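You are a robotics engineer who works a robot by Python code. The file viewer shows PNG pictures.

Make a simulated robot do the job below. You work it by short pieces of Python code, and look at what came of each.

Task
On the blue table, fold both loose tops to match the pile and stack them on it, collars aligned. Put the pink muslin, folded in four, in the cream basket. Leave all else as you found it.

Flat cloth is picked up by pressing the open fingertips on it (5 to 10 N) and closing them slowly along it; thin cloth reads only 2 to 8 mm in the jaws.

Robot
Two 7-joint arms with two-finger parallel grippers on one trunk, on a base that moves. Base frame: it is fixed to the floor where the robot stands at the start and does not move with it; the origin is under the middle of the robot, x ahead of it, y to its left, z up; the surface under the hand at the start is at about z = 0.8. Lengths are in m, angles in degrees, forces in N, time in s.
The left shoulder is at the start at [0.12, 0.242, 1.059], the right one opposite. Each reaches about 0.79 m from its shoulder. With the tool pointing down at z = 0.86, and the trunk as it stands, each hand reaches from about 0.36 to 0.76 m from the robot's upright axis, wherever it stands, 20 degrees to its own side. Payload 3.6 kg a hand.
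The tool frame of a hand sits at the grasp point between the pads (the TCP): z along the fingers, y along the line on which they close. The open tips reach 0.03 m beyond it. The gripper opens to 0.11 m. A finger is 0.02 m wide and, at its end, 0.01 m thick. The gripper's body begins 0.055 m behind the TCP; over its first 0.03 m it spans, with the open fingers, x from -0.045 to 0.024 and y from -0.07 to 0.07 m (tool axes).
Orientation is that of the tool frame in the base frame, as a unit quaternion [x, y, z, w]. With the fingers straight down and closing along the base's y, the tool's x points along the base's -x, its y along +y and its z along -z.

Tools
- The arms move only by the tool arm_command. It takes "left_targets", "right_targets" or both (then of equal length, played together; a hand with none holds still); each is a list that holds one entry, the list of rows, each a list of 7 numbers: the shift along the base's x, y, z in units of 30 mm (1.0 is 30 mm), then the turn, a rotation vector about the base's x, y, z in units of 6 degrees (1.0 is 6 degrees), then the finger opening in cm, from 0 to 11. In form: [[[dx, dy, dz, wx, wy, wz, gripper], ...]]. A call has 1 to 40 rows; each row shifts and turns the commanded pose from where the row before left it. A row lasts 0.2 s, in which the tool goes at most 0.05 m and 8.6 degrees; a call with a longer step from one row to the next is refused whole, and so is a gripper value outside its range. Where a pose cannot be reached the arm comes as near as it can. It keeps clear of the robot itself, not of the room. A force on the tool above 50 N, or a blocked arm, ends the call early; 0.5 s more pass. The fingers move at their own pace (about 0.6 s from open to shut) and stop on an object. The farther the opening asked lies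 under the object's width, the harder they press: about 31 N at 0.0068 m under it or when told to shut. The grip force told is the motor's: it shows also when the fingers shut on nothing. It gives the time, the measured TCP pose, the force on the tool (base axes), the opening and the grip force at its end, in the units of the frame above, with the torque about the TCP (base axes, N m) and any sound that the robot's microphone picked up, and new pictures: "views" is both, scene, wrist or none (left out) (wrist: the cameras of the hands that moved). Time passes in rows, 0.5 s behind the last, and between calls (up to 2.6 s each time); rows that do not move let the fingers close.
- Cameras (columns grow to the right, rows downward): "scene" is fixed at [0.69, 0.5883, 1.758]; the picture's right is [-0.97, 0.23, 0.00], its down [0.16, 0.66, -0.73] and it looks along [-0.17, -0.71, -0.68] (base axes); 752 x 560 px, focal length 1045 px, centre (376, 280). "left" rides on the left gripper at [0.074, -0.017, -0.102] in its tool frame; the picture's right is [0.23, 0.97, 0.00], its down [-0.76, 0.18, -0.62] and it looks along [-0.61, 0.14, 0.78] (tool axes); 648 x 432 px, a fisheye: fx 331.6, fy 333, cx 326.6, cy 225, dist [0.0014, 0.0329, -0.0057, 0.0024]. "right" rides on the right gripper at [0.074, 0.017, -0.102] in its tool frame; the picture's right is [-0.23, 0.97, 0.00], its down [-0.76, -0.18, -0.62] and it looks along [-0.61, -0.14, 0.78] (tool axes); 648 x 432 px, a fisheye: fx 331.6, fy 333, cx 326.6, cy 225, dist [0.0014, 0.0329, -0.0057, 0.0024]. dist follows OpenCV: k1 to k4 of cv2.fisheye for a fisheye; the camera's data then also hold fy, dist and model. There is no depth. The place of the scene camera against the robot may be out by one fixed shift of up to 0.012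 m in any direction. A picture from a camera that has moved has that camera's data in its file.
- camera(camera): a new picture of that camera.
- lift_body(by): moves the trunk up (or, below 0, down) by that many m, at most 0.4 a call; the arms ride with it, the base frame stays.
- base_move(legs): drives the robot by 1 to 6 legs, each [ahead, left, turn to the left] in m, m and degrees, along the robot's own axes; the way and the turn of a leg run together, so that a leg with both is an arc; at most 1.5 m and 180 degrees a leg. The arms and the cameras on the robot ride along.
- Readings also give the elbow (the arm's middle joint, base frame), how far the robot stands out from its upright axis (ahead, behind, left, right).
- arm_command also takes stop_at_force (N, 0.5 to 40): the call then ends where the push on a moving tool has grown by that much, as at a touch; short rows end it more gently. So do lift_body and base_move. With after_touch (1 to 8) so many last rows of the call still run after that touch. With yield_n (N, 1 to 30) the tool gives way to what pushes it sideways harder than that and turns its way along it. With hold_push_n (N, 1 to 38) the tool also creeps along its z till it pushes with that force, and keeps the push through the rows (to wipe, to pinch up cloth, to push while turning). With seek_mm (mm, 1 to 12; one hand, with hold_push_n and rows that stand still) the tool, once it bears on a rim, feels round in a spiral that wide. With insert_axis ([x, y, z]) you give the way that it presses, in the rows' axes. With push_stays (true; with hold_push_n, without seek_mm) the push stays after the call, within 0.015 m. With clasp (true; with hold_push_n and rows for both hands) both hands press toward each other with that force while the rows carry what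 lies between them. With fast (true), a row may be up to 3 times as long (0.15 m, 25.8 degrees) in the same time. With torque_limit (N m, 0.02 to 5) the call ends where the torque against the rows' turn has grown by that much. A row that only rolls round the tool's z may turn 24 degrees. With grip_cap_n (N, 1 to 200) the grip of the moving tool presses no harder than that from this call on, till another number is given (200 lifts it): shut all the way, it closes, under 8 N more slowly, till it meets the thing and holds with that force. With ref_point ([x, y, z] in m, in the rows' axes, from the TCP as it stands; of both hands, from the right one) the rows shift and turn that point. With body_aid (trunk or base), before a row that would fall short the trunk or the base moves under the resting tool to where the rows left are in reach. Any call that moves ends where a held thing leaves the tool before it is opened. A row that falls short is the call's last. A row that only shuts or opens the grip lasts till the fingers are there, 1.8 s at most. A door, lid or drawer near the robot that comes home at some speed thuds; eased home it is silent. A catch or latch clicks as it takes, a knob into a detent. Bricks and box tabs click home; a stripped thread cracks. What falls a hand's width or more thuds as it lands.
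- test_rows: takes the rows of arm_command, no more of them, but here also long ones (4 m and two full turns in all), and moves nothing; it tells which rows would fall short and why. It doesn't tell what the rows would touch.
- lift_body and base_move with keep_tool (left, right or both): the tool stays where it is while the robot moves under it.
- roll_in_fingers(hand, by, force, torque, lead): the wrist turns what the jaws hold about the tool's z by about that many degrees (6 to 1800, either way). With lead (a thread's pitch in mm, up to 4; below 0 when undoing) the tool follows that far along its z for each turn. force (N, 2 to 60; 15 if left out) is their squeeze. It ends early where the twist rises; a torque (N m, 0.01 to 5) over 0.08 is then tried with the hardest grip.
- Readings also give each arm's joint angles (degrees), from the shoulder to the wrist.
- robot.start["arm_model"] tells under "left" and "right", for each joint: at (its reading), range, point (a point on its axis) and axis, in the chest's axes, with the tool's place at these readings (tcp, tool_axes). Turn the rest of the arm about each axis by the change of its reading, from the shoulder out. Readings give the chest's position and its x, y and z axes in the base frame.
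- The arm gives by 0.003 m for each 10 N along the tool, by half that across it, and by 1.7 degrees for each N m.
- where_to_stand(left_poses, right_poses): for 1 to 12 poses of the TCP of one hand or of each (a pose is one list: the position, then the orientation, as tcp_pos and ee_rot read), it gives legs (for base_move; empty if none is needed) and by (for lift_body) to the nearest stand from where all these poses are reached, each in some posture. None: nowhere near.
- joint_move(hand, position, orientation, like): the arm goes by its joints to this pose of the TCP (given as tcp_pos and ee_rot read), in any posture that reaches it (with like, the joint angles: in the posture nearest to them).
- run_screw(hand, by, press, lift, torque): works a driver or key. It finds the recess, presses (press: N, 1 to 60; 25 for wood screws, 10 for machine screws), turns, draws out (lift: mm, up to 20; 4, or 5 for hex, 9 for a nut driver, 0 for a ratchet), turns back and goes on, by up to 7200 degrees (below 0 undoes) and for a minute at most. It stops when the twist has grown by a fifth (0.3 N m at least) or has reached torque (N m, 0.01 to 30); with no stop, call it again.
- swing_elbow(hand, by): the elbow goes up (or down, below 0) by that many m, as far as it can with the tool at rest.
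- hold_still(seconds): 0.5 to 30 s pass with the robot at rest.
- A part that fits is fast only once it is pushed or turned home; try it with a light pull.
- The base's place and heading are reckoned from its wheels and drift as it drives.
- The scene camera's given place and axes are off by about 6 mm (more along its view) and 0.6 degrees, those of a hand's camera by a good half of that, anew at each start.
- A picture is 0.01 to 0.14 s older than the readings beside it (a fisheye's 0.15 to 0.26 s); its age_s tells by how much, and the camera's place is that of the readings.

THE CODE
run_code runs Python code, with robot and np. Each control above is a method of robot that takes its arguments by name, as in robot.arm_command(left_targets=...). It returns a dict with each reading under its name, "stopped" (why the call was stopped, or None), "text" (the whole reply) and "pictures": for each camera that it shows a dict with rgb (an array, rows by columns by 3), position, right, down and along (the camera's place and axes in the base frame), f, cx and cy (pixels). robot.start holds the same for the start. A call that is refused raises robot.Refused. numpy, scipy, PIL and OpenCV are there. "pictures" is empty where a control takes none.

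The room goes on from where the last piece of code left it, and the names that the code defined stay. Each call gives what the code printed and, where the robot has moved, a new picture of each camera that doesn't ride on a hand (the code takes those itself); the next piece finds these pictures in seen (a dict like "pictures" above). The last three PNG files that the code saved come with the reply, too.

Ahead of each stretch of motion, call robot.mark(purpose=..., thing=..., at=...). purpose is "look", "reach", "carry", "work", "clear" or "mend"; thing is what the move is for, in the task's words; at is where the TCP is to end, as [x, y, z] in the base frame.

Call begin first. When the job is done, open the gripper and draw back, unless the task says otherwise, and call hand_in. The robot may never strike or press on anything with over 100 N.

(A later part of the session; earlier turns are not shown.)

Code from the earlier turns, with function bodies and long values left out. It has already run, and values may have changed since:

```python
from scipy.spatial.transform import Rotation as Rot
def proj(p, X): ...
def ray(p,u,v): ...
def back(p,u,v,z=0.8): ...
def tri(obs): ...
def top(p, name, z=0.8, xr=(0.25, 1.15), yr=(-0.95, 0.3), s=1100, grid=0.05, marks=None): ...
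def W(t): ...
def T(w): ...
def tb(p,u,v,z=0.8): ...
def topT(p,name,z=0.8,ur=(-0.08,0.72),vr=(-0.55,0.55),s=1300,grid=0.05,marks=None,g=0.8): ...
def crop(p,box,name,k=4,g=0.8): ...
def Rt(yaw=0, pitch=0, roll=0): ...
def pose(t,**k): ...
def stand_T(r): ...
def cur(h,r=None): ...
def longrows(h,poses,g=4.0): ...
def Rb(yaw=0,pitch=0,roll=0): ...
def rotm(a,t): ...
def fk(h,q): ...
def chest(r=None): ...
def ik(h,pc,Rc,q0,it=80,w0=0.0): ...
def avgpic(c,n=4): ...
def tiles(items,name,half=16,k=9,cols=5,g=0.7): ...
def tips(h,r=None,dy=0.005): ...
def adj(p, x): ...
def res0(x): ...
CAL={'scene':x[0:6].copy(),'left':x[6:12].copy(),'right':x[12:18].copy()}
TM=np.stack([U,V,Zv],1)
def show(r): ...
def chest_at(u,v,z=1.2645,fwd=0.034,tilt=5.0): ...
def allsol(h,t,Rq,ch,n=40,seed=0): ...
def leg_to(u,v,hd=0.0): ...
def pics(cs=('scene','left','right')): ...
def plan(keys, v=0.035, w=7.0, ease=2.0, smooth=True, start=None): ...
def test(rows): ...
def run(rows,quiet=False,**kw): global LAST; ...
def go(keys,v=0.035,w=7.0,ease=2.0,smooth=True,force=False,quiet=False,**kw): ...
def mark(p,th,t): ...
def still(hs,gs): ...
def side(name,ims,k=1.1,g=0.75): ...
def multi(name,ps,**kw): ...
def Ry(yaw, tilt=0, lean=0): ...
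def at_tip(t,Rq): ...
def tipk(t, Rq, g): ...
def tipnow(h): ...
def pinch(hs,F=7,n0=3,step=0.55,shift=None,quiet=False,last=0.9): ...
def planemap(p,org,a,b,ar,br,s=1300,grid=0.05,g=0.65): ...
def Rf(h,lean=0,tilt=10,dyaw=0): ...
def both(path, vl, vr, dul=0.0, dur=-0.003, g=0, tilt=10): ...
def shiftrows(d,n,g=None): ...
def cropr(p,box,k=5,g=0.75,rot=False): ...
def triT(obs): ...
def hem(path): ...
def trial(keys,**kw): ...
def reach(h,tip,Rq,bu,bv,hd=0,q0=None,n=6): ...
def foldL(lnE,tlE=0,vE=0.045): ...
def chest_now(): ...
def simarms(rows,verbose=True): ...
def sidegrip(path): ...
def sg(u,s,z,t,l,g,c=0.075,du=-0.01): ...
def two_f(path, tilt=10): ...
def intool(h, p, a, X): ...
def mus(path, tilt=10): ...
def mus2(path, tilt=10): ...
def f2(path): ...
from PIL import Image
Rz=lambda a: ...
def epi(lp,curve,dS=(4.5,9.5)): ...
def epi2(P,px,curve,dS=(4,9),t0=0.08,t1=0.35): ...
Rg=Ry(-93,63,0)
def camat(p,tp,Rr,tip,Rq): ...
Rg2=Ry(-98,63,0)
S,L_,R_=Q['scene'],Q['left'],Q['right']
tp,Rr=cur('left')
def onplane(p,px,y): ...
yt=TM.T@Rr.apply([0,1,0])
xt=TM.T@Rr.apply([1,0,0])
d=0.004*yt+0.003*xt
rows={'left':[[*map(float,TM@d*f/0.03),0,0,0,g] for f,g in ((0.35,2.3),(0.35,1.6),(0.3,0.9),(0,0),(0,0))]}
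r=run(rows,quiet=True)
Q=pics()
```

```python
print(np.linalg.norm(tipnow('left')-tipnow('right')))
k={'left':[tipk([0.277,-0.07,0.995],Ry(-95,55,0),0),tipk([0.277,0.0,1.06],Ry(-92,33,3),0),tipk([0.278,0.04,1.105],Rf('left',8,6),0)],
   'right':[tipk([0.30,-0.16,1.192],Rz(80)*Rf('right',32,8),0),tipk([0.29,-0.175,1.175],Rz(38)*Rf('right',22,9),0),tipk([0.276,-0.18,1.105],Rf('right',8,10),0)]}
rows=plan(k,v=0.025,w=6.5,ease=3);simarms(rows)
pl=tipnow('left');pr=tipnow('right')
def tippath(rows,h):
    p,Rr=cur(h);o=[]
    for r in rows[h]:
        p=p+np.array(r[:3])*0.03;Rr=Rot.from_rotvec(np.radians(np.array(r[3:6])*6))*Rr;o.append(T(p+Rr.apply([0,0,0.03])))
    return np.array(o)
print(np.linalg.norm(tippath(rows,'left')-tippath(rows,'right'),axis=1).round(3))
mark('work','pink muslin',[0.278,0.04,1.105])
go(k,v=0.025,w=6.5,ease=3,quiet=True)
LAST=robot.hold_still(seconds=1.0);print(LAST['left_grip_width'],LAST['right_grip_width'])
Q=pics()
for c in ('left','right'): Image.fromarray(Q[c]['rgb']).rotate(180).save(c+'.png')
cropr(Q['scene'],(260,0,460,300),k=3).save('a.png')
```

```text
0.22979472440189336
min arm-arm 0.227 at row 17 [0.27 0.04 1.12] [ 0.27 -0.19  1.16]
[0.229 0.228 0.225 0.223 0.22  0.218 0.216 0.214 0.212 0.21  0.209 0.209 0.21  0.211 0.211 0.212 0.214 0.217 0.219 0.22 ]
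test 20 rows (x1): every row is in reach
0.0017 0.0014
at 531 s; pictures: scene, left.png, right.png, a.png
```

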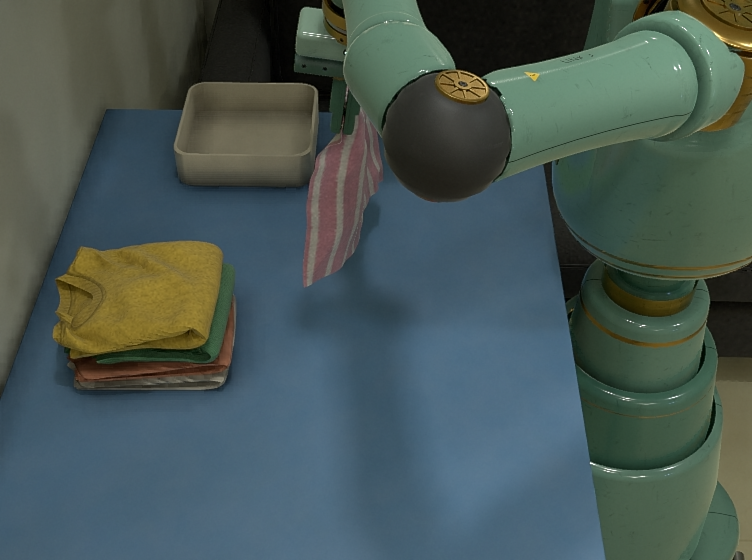

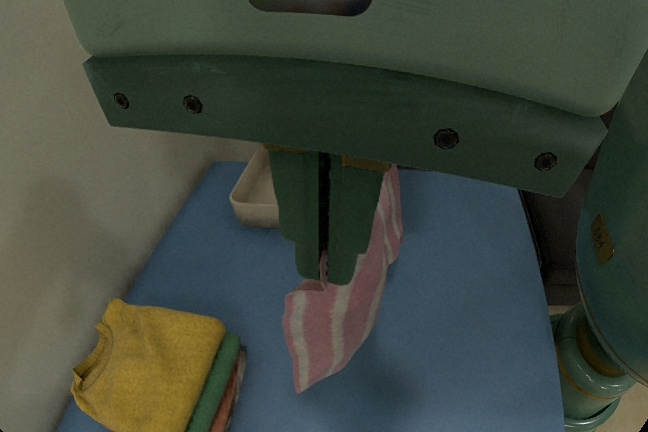

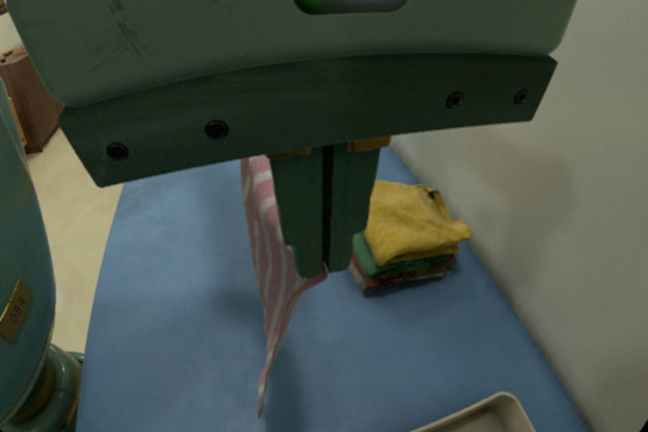

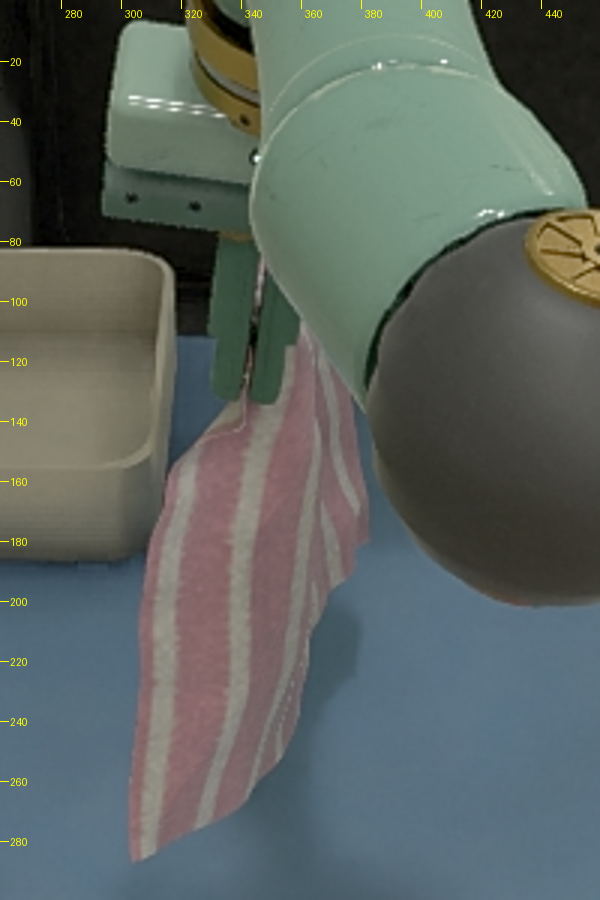

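```python
S,L_,R_=Q['scene'],Q['left'],Q['right']
A=cropr(L_,(220,20,400,290),k=4,rot=True,g=0.6);B=cropr(R_,(290,0,470,270),k=4,rot=True,g=0.6)
Image.fromarray(np.concatenate([np.array(A),np.array(B)],1)).save('b.png')
print('C',triT([(S,304+4,286+9),(L_,647-297,431-393)]))
print('D',triT([(S,382+4,180+9),(R_,647-259,431-416)]),triT([(L_,647-402,431-238),(R_,647-259,431-416)]))
print(proj(S,W(tipnow('left'))))
```

```text
C (array([0.327 , 0.0523, 0.881 ]), [array([-1.3, -0.4]), array([-1.5, -0.6])])
D (array([ 0.2345, -0.1814,  0.8574]), [array([ 0.9, -0. ]), array([-1.1,  0.2])]) (array([ 0.2389, -0.1844,  0.8688]), [array([-3.7, -0.3]), array([-5.2,  0.8])])
[344.2498 136.8196]
at 531 s; pictures: b.png
```

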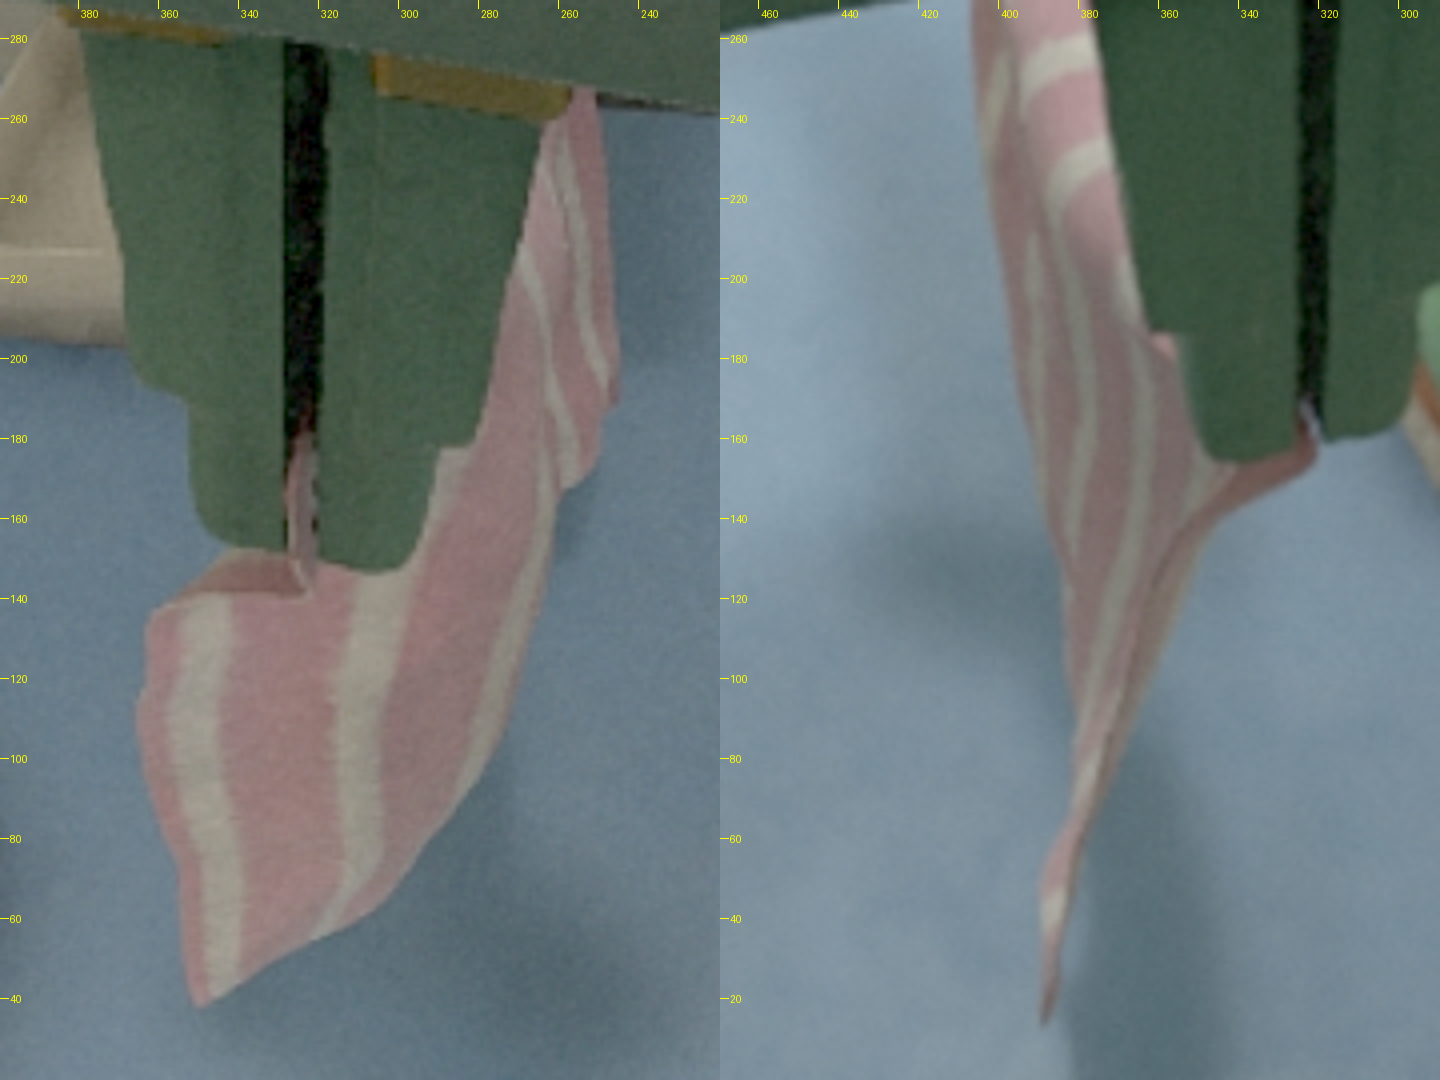

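```python
def mus2(path,tl=-12,tr=20,g=0):
    return {'left':[tipk([u,c+s,z],Rf('left',ln,tl),g) for u,c,s,z,ln in path],'right':[tipk([u-0.002,c-s,z],Rf('right',ln,tr),g) for u,c,s,z,ln in path]}
k=mus2([(0.305,-0.07,0.1175,1.09,8)])
simarms(plan(k,v=0.02,w=5))
go(k,v=0.02,w=5,quiet=True)
LAST=robot.hold_still(seconds=1.0);print(LAST['left_grip_width'],LAST['right_grip_width'],LAST['left_force'],LAST['right_force'])
Q=pics();S,L_,R_=Q['scene'],Q['left'],Q['right']
A=cropr(L_,(220,0,400,290),k=4,rot=True,g=0.6);B=cropr(R_,(270,0,450,290),k=4,rot=True,g=0.6)
Image.fromarray(np.concatenate([np.array(A),np.array(B)],1)).save('b.png')
cropr(S,(240,80,420,320),k=4).save('a.png')
```

```text
min arm-arm 0.229 at row 1 [0.28 0.04 1.13] [ 0.27 -0.19  1.13]
test 6 rows (x1): every row is in reach
0.0017 0.0014 [-0.4, 0.7, -0.3] [-0.2, -0.2, 1.5]
at 534 s; pictures: scene, b.png, a.png
```

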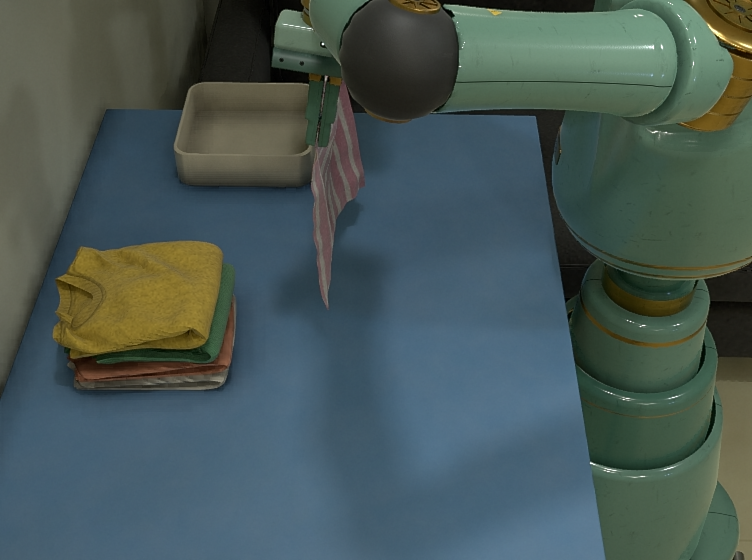

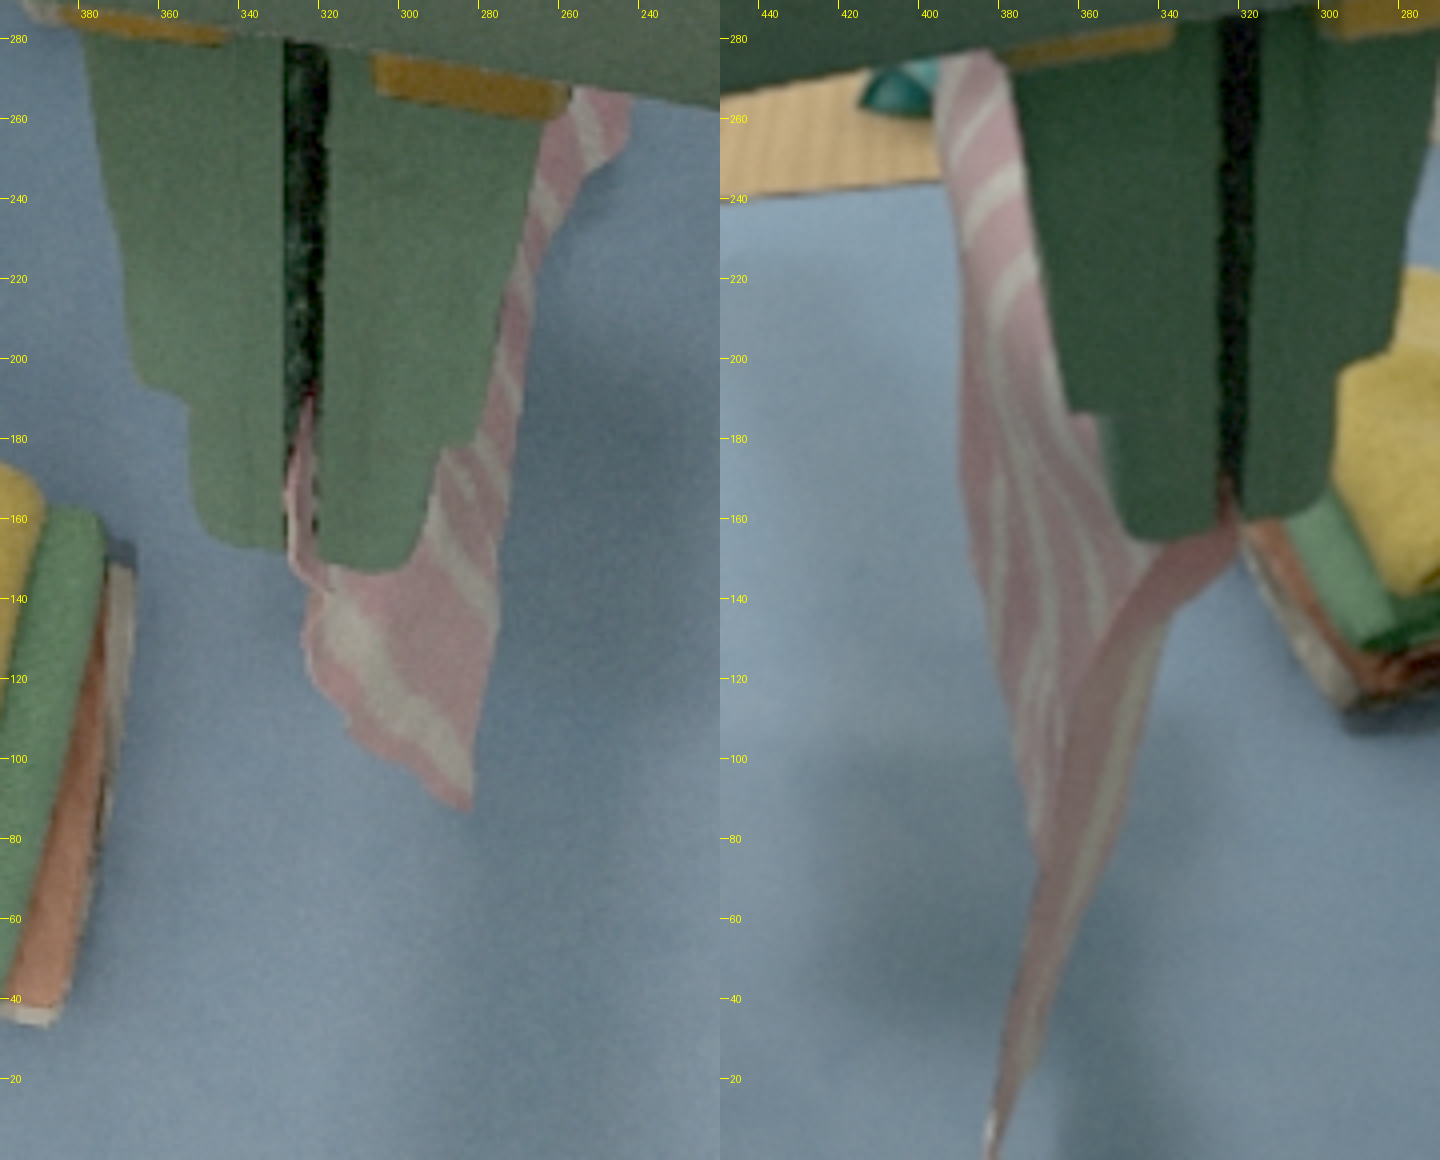

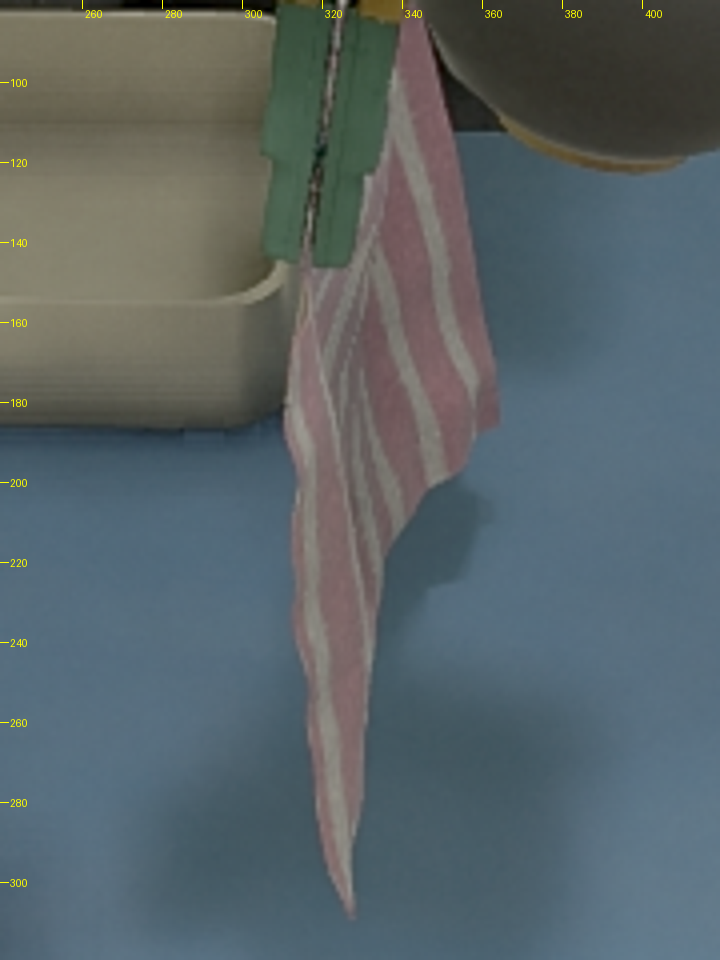

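```python
print('C',triT([(S,327+4,309+9),(L_,282,87)]))
print('D',triT([(S,364+4,186+9),(R_,381,0)]),triT([(S,356+4,196+9),(L_,250,247)]))
pathA=[(0.35,-0.07,0.1175,1.058,8),(0.31,-0.07,0.1175,1.037,4),(0.27,-0.07,0.118,1.018,-2),(0.21,-0.07,0.118,0.975,-10),(0.155,-0.07,0.118,0.935,-18),(0.11,-0.07,0.118,0.905,-24)]
k=mus2(pathA,tl=-10,tr=20)
simarms(plan(k,v=0.022));trial(k,v=0.022)
```

```text
C (array([0.299 , 0.0614, 0.851 ]), [array([-0.7, -0. ]), array([-0.8, -0.1])])
D (array([ 0.2626, -0.1702,  0.8553]), [array([-1.7, -0. ]), array([ 2.4, -0.4])]) (array([ 0.278 , -0.1404,  0.8619]), [array([-5.9, -0.1]), array([-6.1, -0.4])])
min arm-arm 0.234 at row 1 [0.3  0.03 1.16] [ 0.31 -0.2   1.11]
test 17 rows (x1): every row is in reach
at 534 s; pictures: scene
```

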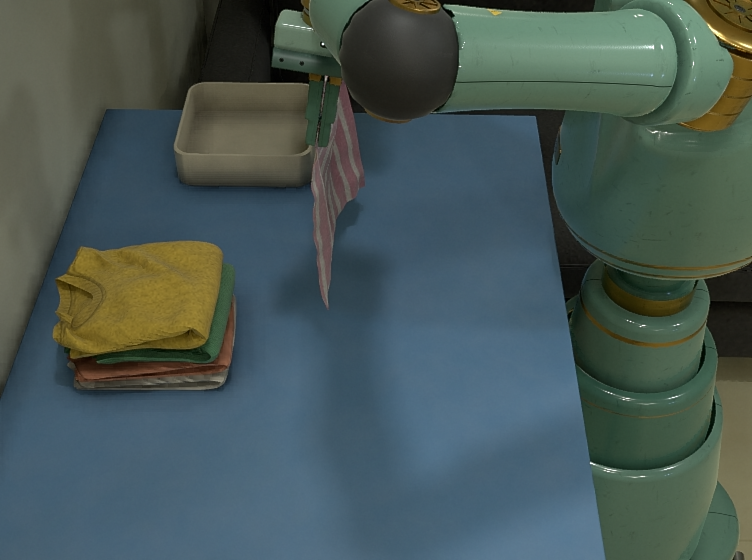

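```python
pathA=[(0.372,-0.07,0.1175,1.056,8),(0.335,-0.07,0.1175,1.036,5),(0.275,-0.07,0.118,1.022,-2),(0.21,-0.07,0.118,0.98,-10),(0.155,-0.07,0.118,0.938,-18),(0.11,-0.07,0.118,0.905,-24)]
k=mus2(pathA,tl=-10,tr=20)
mark('work','pink muslin',[0.11,0.048,0.905])
go(k,v=0.02,quiet=True)
print(LAST['left_grip_width'],LAST['right_grip_width'])
Q=pics();S,L_,R_=Q['scene'],Q['left'],Q['right']
multi('a.png',[S,L_,R_],z=0.802,ur=(0.05,0.42),vr=(-0.28,0.14),s=1300)
A=cropr(L_,(150,0,620,300),k=2,rot=True,g=0.6);B=cropr(R_,(30,0,500,300),k=2,rot=True,g=0.6)
Image.fromarray(np.concatenate([np.array(A),np.array(B)],1)).save('b.png')
```

```text
test 21 rows (x1): every row is in reach
0.0017 0.0014
at 539 s; pictures: scene, a.png, b.png
```

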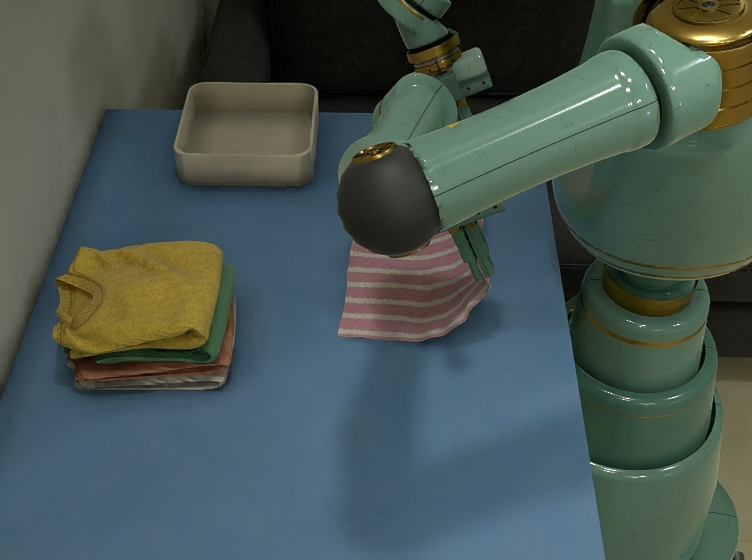

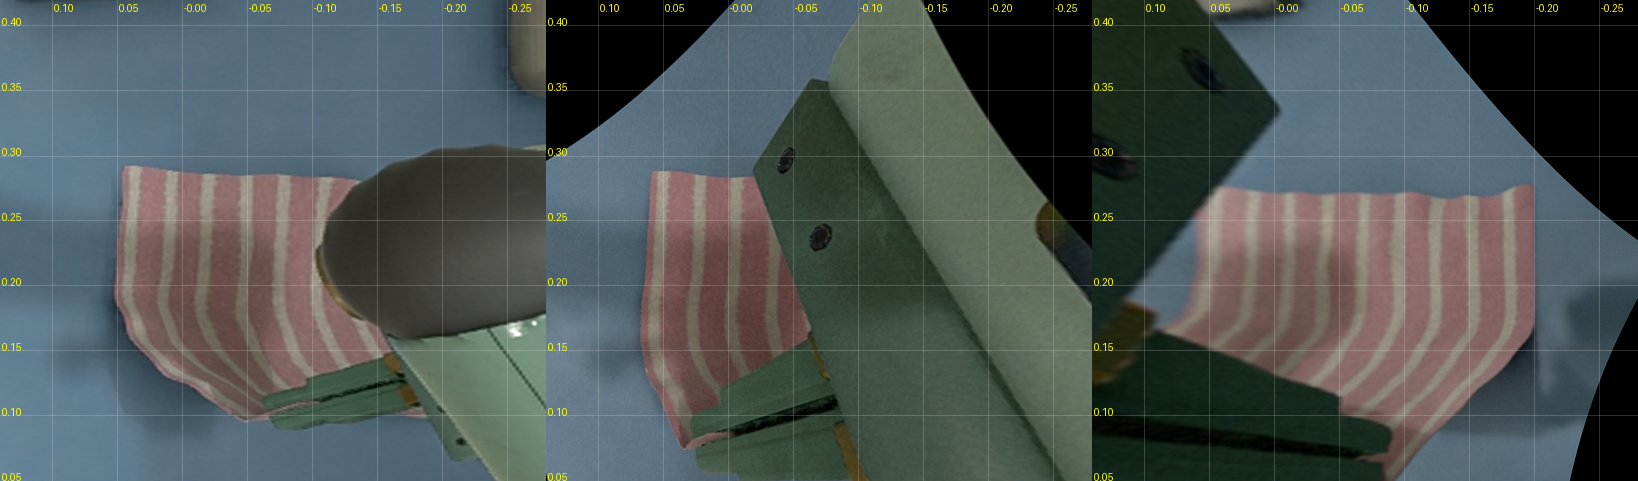

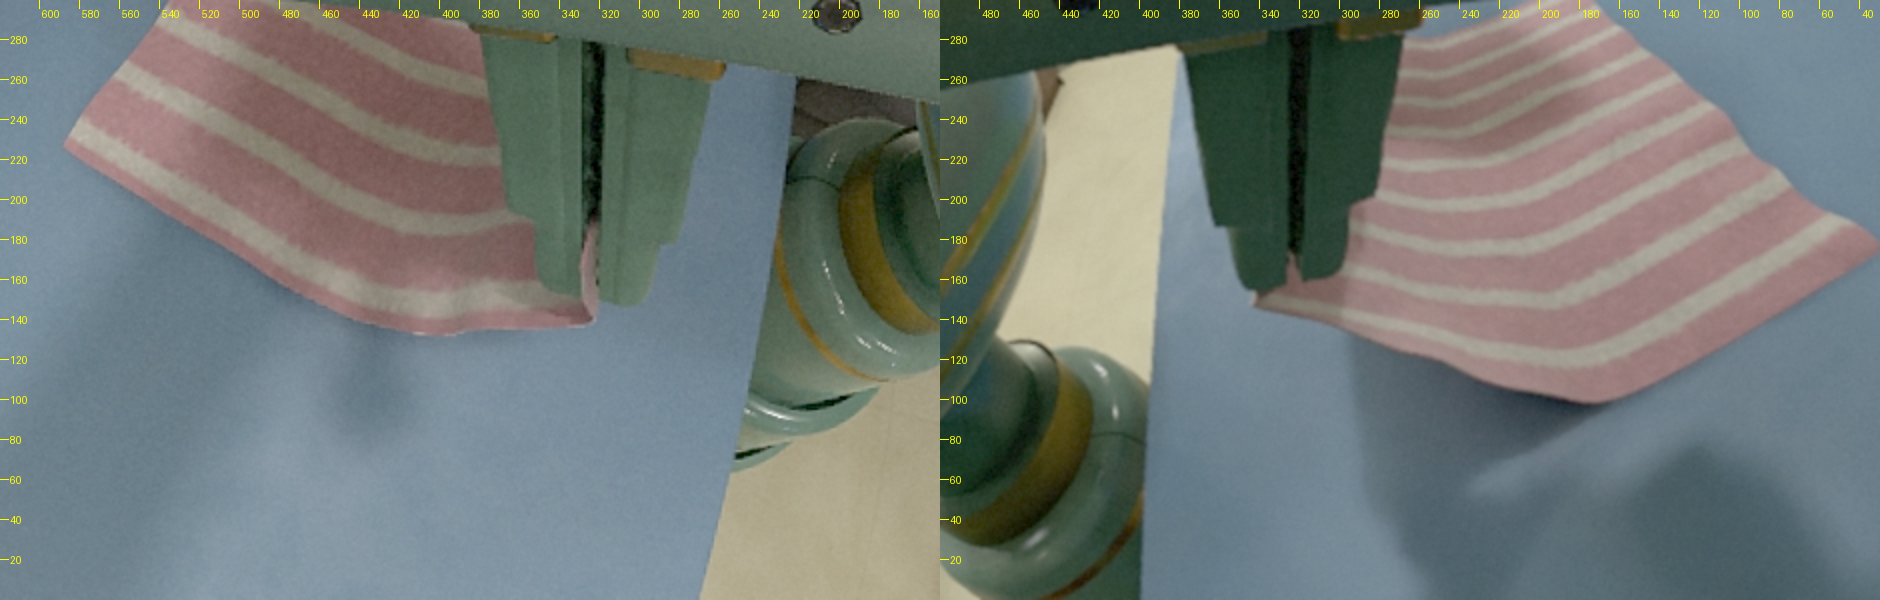

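```python
pathB=[(0.14,-0.07,0.118,0.912,-23),(0.172,-0.07,0.118,0.910,-24),(0.21,-0.07,0.118,0.892,-28),(0.243,-0.07,0.118,0.857,-33),(0.259,-0.07,0.118,0.826,-37)]
k=mus2(pathB,tl=-8,tr=16)
simarms(plan(k,v=0.018))
mark('work','pink muslin',[0.264,0.048,0.815])
go(k,v=0.018,quiet=True)
Q=pics();S,L_,R_=Q['scene'],Q['left'],Q['right']
multi('a.png',[S,L_,R_],z=0.802,ur=(0.08,0.36),vr=(-0.26,0.12),s=1400)
A=cropr(L_,(100,0,570,300),k=2,rot=True,g=0.6);B=cropr(R_,(80,0,550,300),k=2,rot=True,g=0.6)
Image.fromarray(np.concatenate([np.array(A),np.array(B)],1)).save('b.png')
```

```text
min arm-arm 0.237 at row 1 [0.14 0.04 0.97] [ 0.12 -0.2   0.93]
test 13 rows (x1): every row is in reach
at 542 s; pictures: scene, a.png, b.png
```

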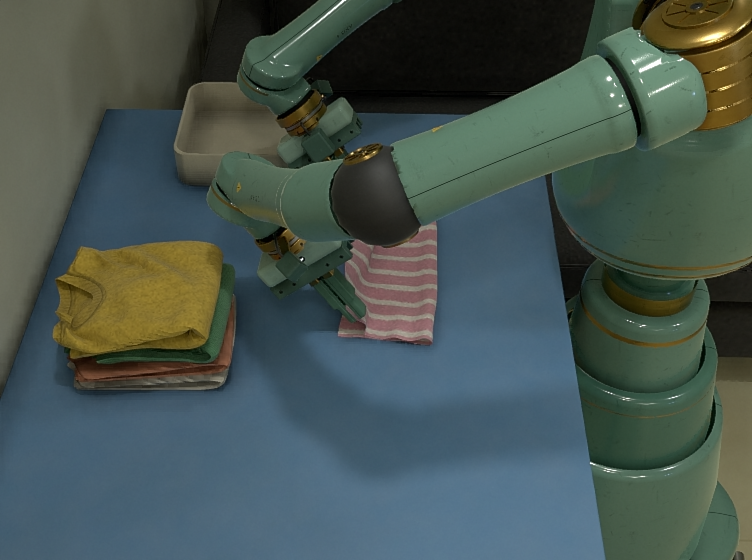

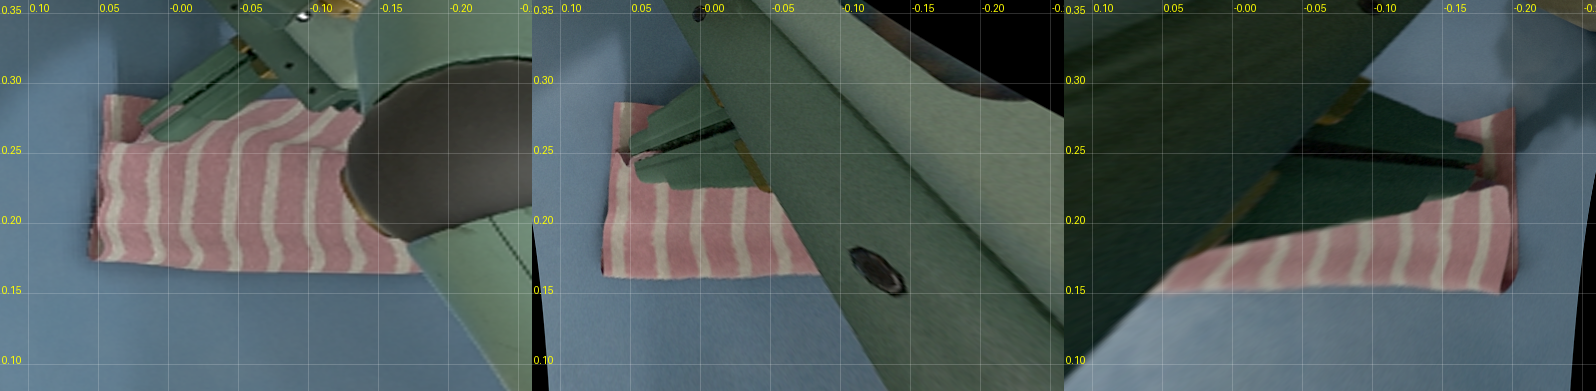

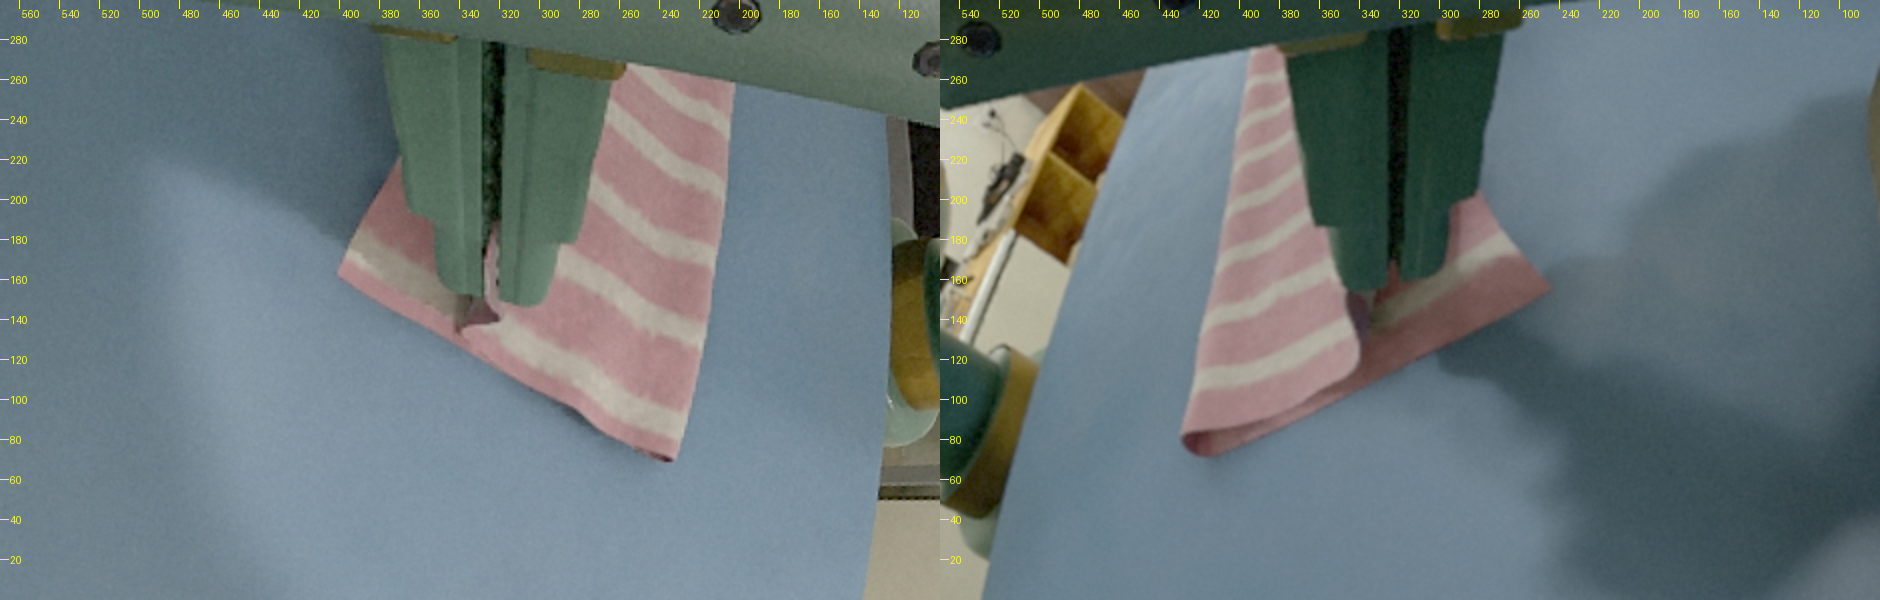

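```python
mark('clear','pink muslin',[0.29,0.048,0.86])
k={'left':[tipk([0.261,0.048,0.816],Rf('left',-38,-8),0)],'right':[tipk([0.261,-0.189,0.816],Rf('right',-38,16),0)]}
rows=plan(k,v=0.01,ease=1)
for h in rows: rows[h]+= [[0,0,0,0,0,0,1.3],[0,0,0,0,0,0,1.3]]
run(rows,quiet=True)
k={'left':[tipk([0.283,0.048,0.828],Rf('left',-38,-8),1.3),tipk([0.30,0.055,0.865],Ry(-110,-3,-25),2.0),tipk([0.285,0.065,0.885],Ry(-150,0,-8),3.0),tipk([0.275,0.062,0.875],Ry(-180,3,6),3.4)],
   'right':[tipk([0.28,-0.189,0.828],Rf('right',-38,16),1.3),tipk([0.275,-0.17,0.865],Ry(72,16,26),2.0),tipk([0.20,-0.07,0.885],Ry(30,14,8),2.6),tipk([0.172,0.03,0.865],Ry(0,12,0),3.0)]}
rows=plan(k,v=0.03);simarms(rows);test(rows)
```

```text
min arm-arm 0.117 at row 19 [0.28 0.07 0.9 ] [0.17 0.03 0.89]
test 19 rows (x1): every row is in reach
at 543 s; pictures: scene
```

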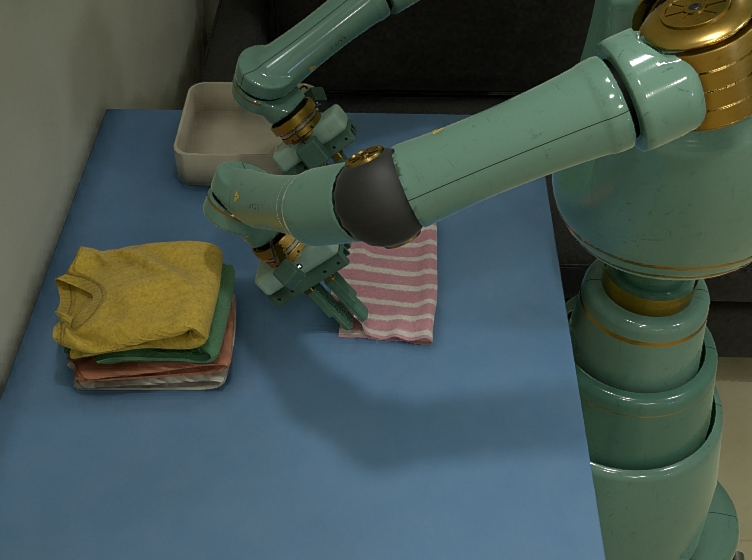

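```python
k={'left':[tipk([0.276,0.048,0.832],Rf('left',-35,-8),1.3),tipk([0.287,0.055,0.867],Ry(-110,-3,-22),2.0),tipk([0.283,0.065,0.885],Ry(-150,0,-7),3.0),tipk([0.277,0.062,0.875],Ry(-180,3,6),3.4)],
   'right':[tipk([0.278,-0.189,0.83],Rf('right',-37,16),1.3),tipk([0.275,-0.17,0.865],Ry(72,16,26),2.0),tipk([0.20,-0.07,0.885],Ry(30,14,8),2.6),tipk([0.172,0.03,0.865],Ry(0,12,0),3.0)]}
mark('reach','pink muslin',[0.175,0.05,0.81])
go(k,v=0.03,quiet=True)
Q={c:adj(avgpic(c,3),CAL[c]) for c in ('scene','left','right')};S,L_,R_=Q['scene'],Q['left'],Q['right']
multi('a.png',[S,L_,R_],z=0.804,ur=(0.11,0.33),vr=(-0.24,0.12),s=1500)
A=cropr(L_,(100,0,570,300),k=2,rot=True,g=0.6);B=cropr(R_,(80,0,550,300),k=2,rot=True,g=0.6)
Image.fromarray(np.concatenate([np.array(A),np.array(B)],1)).save('b.png')
```

```text
test 19 rows (x1): every row is in reach
at 547 s; pictures: scene, a.png, b.png
```

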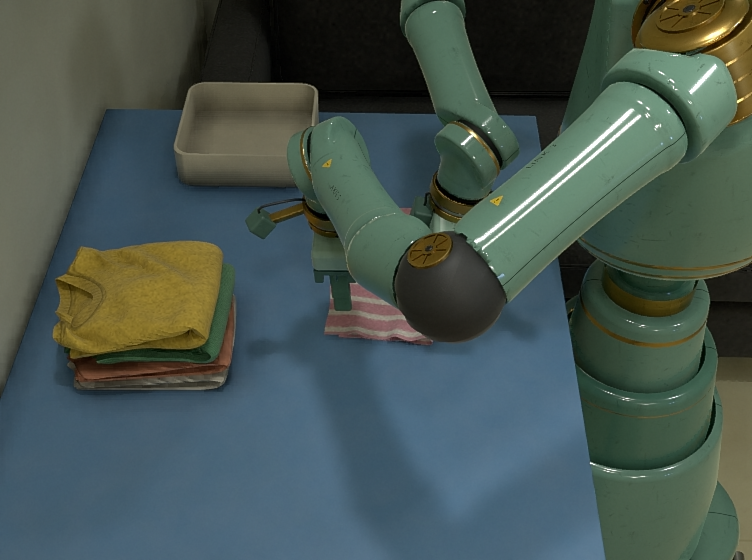

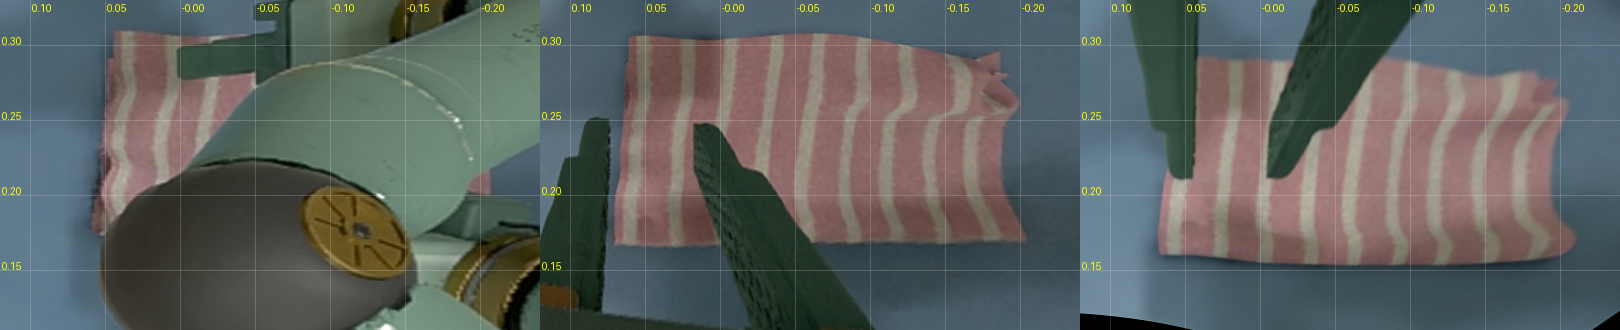

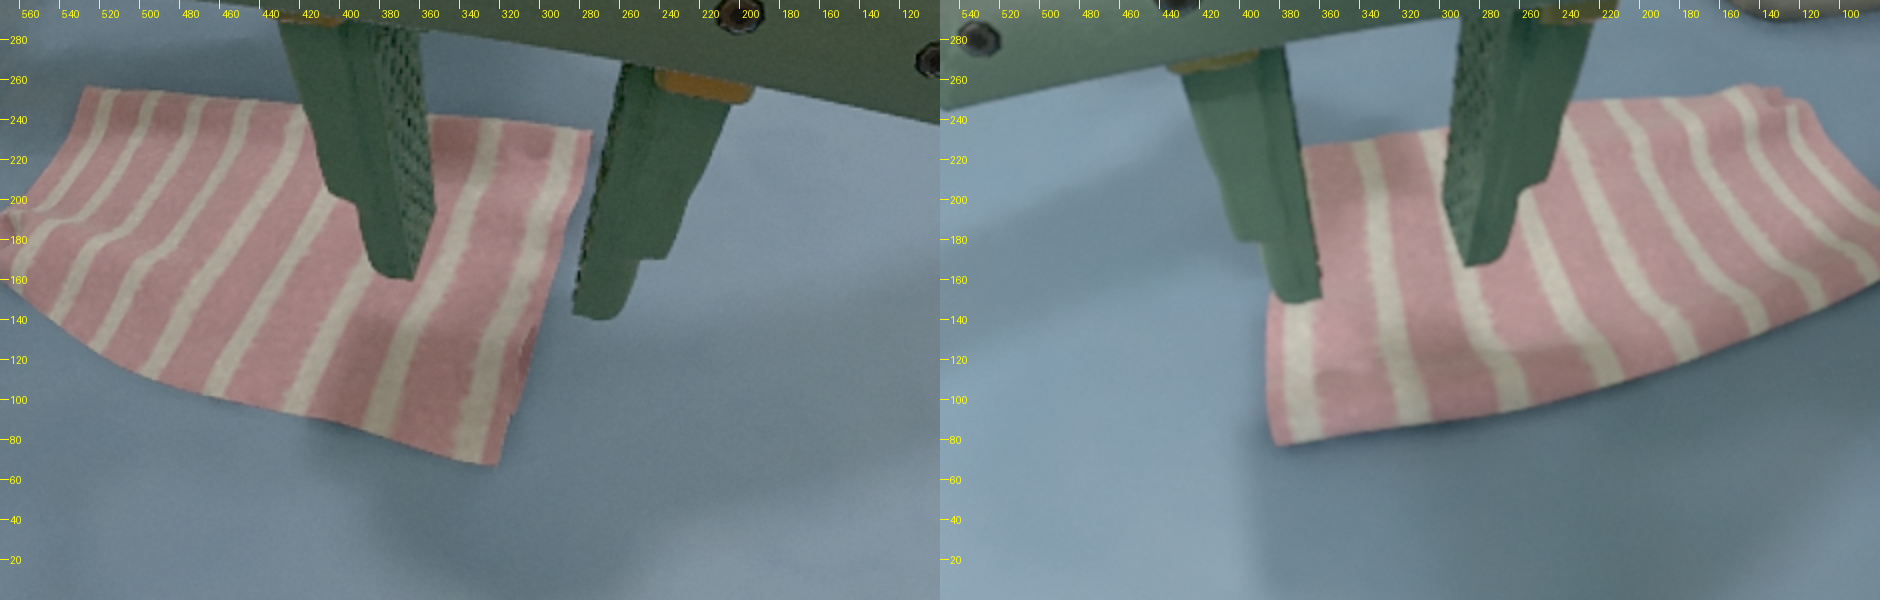

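```python
A=cropr(L_,(520,130,648,250),k=7,rot=True,g=0.7);B=cropr(R_,(70,170,198,290),k=7,rot=True,g=0.7)
Image.fromarray(np.concatenate([np.array(A),np.array(B)],1)).save('b.png')
multi('a.png',[L_,R_],z=0.804,ur=(0.14,0.32),vr=(-0.23,-0.08),s=4500)
multi('c.png',[S,L_,R_],z=0.804,ur=(0.14,0.32),vr=(-0.02,0.10),s=4500)
```

```text
at 547 s; pictures: b.png, a.png, c.png
```

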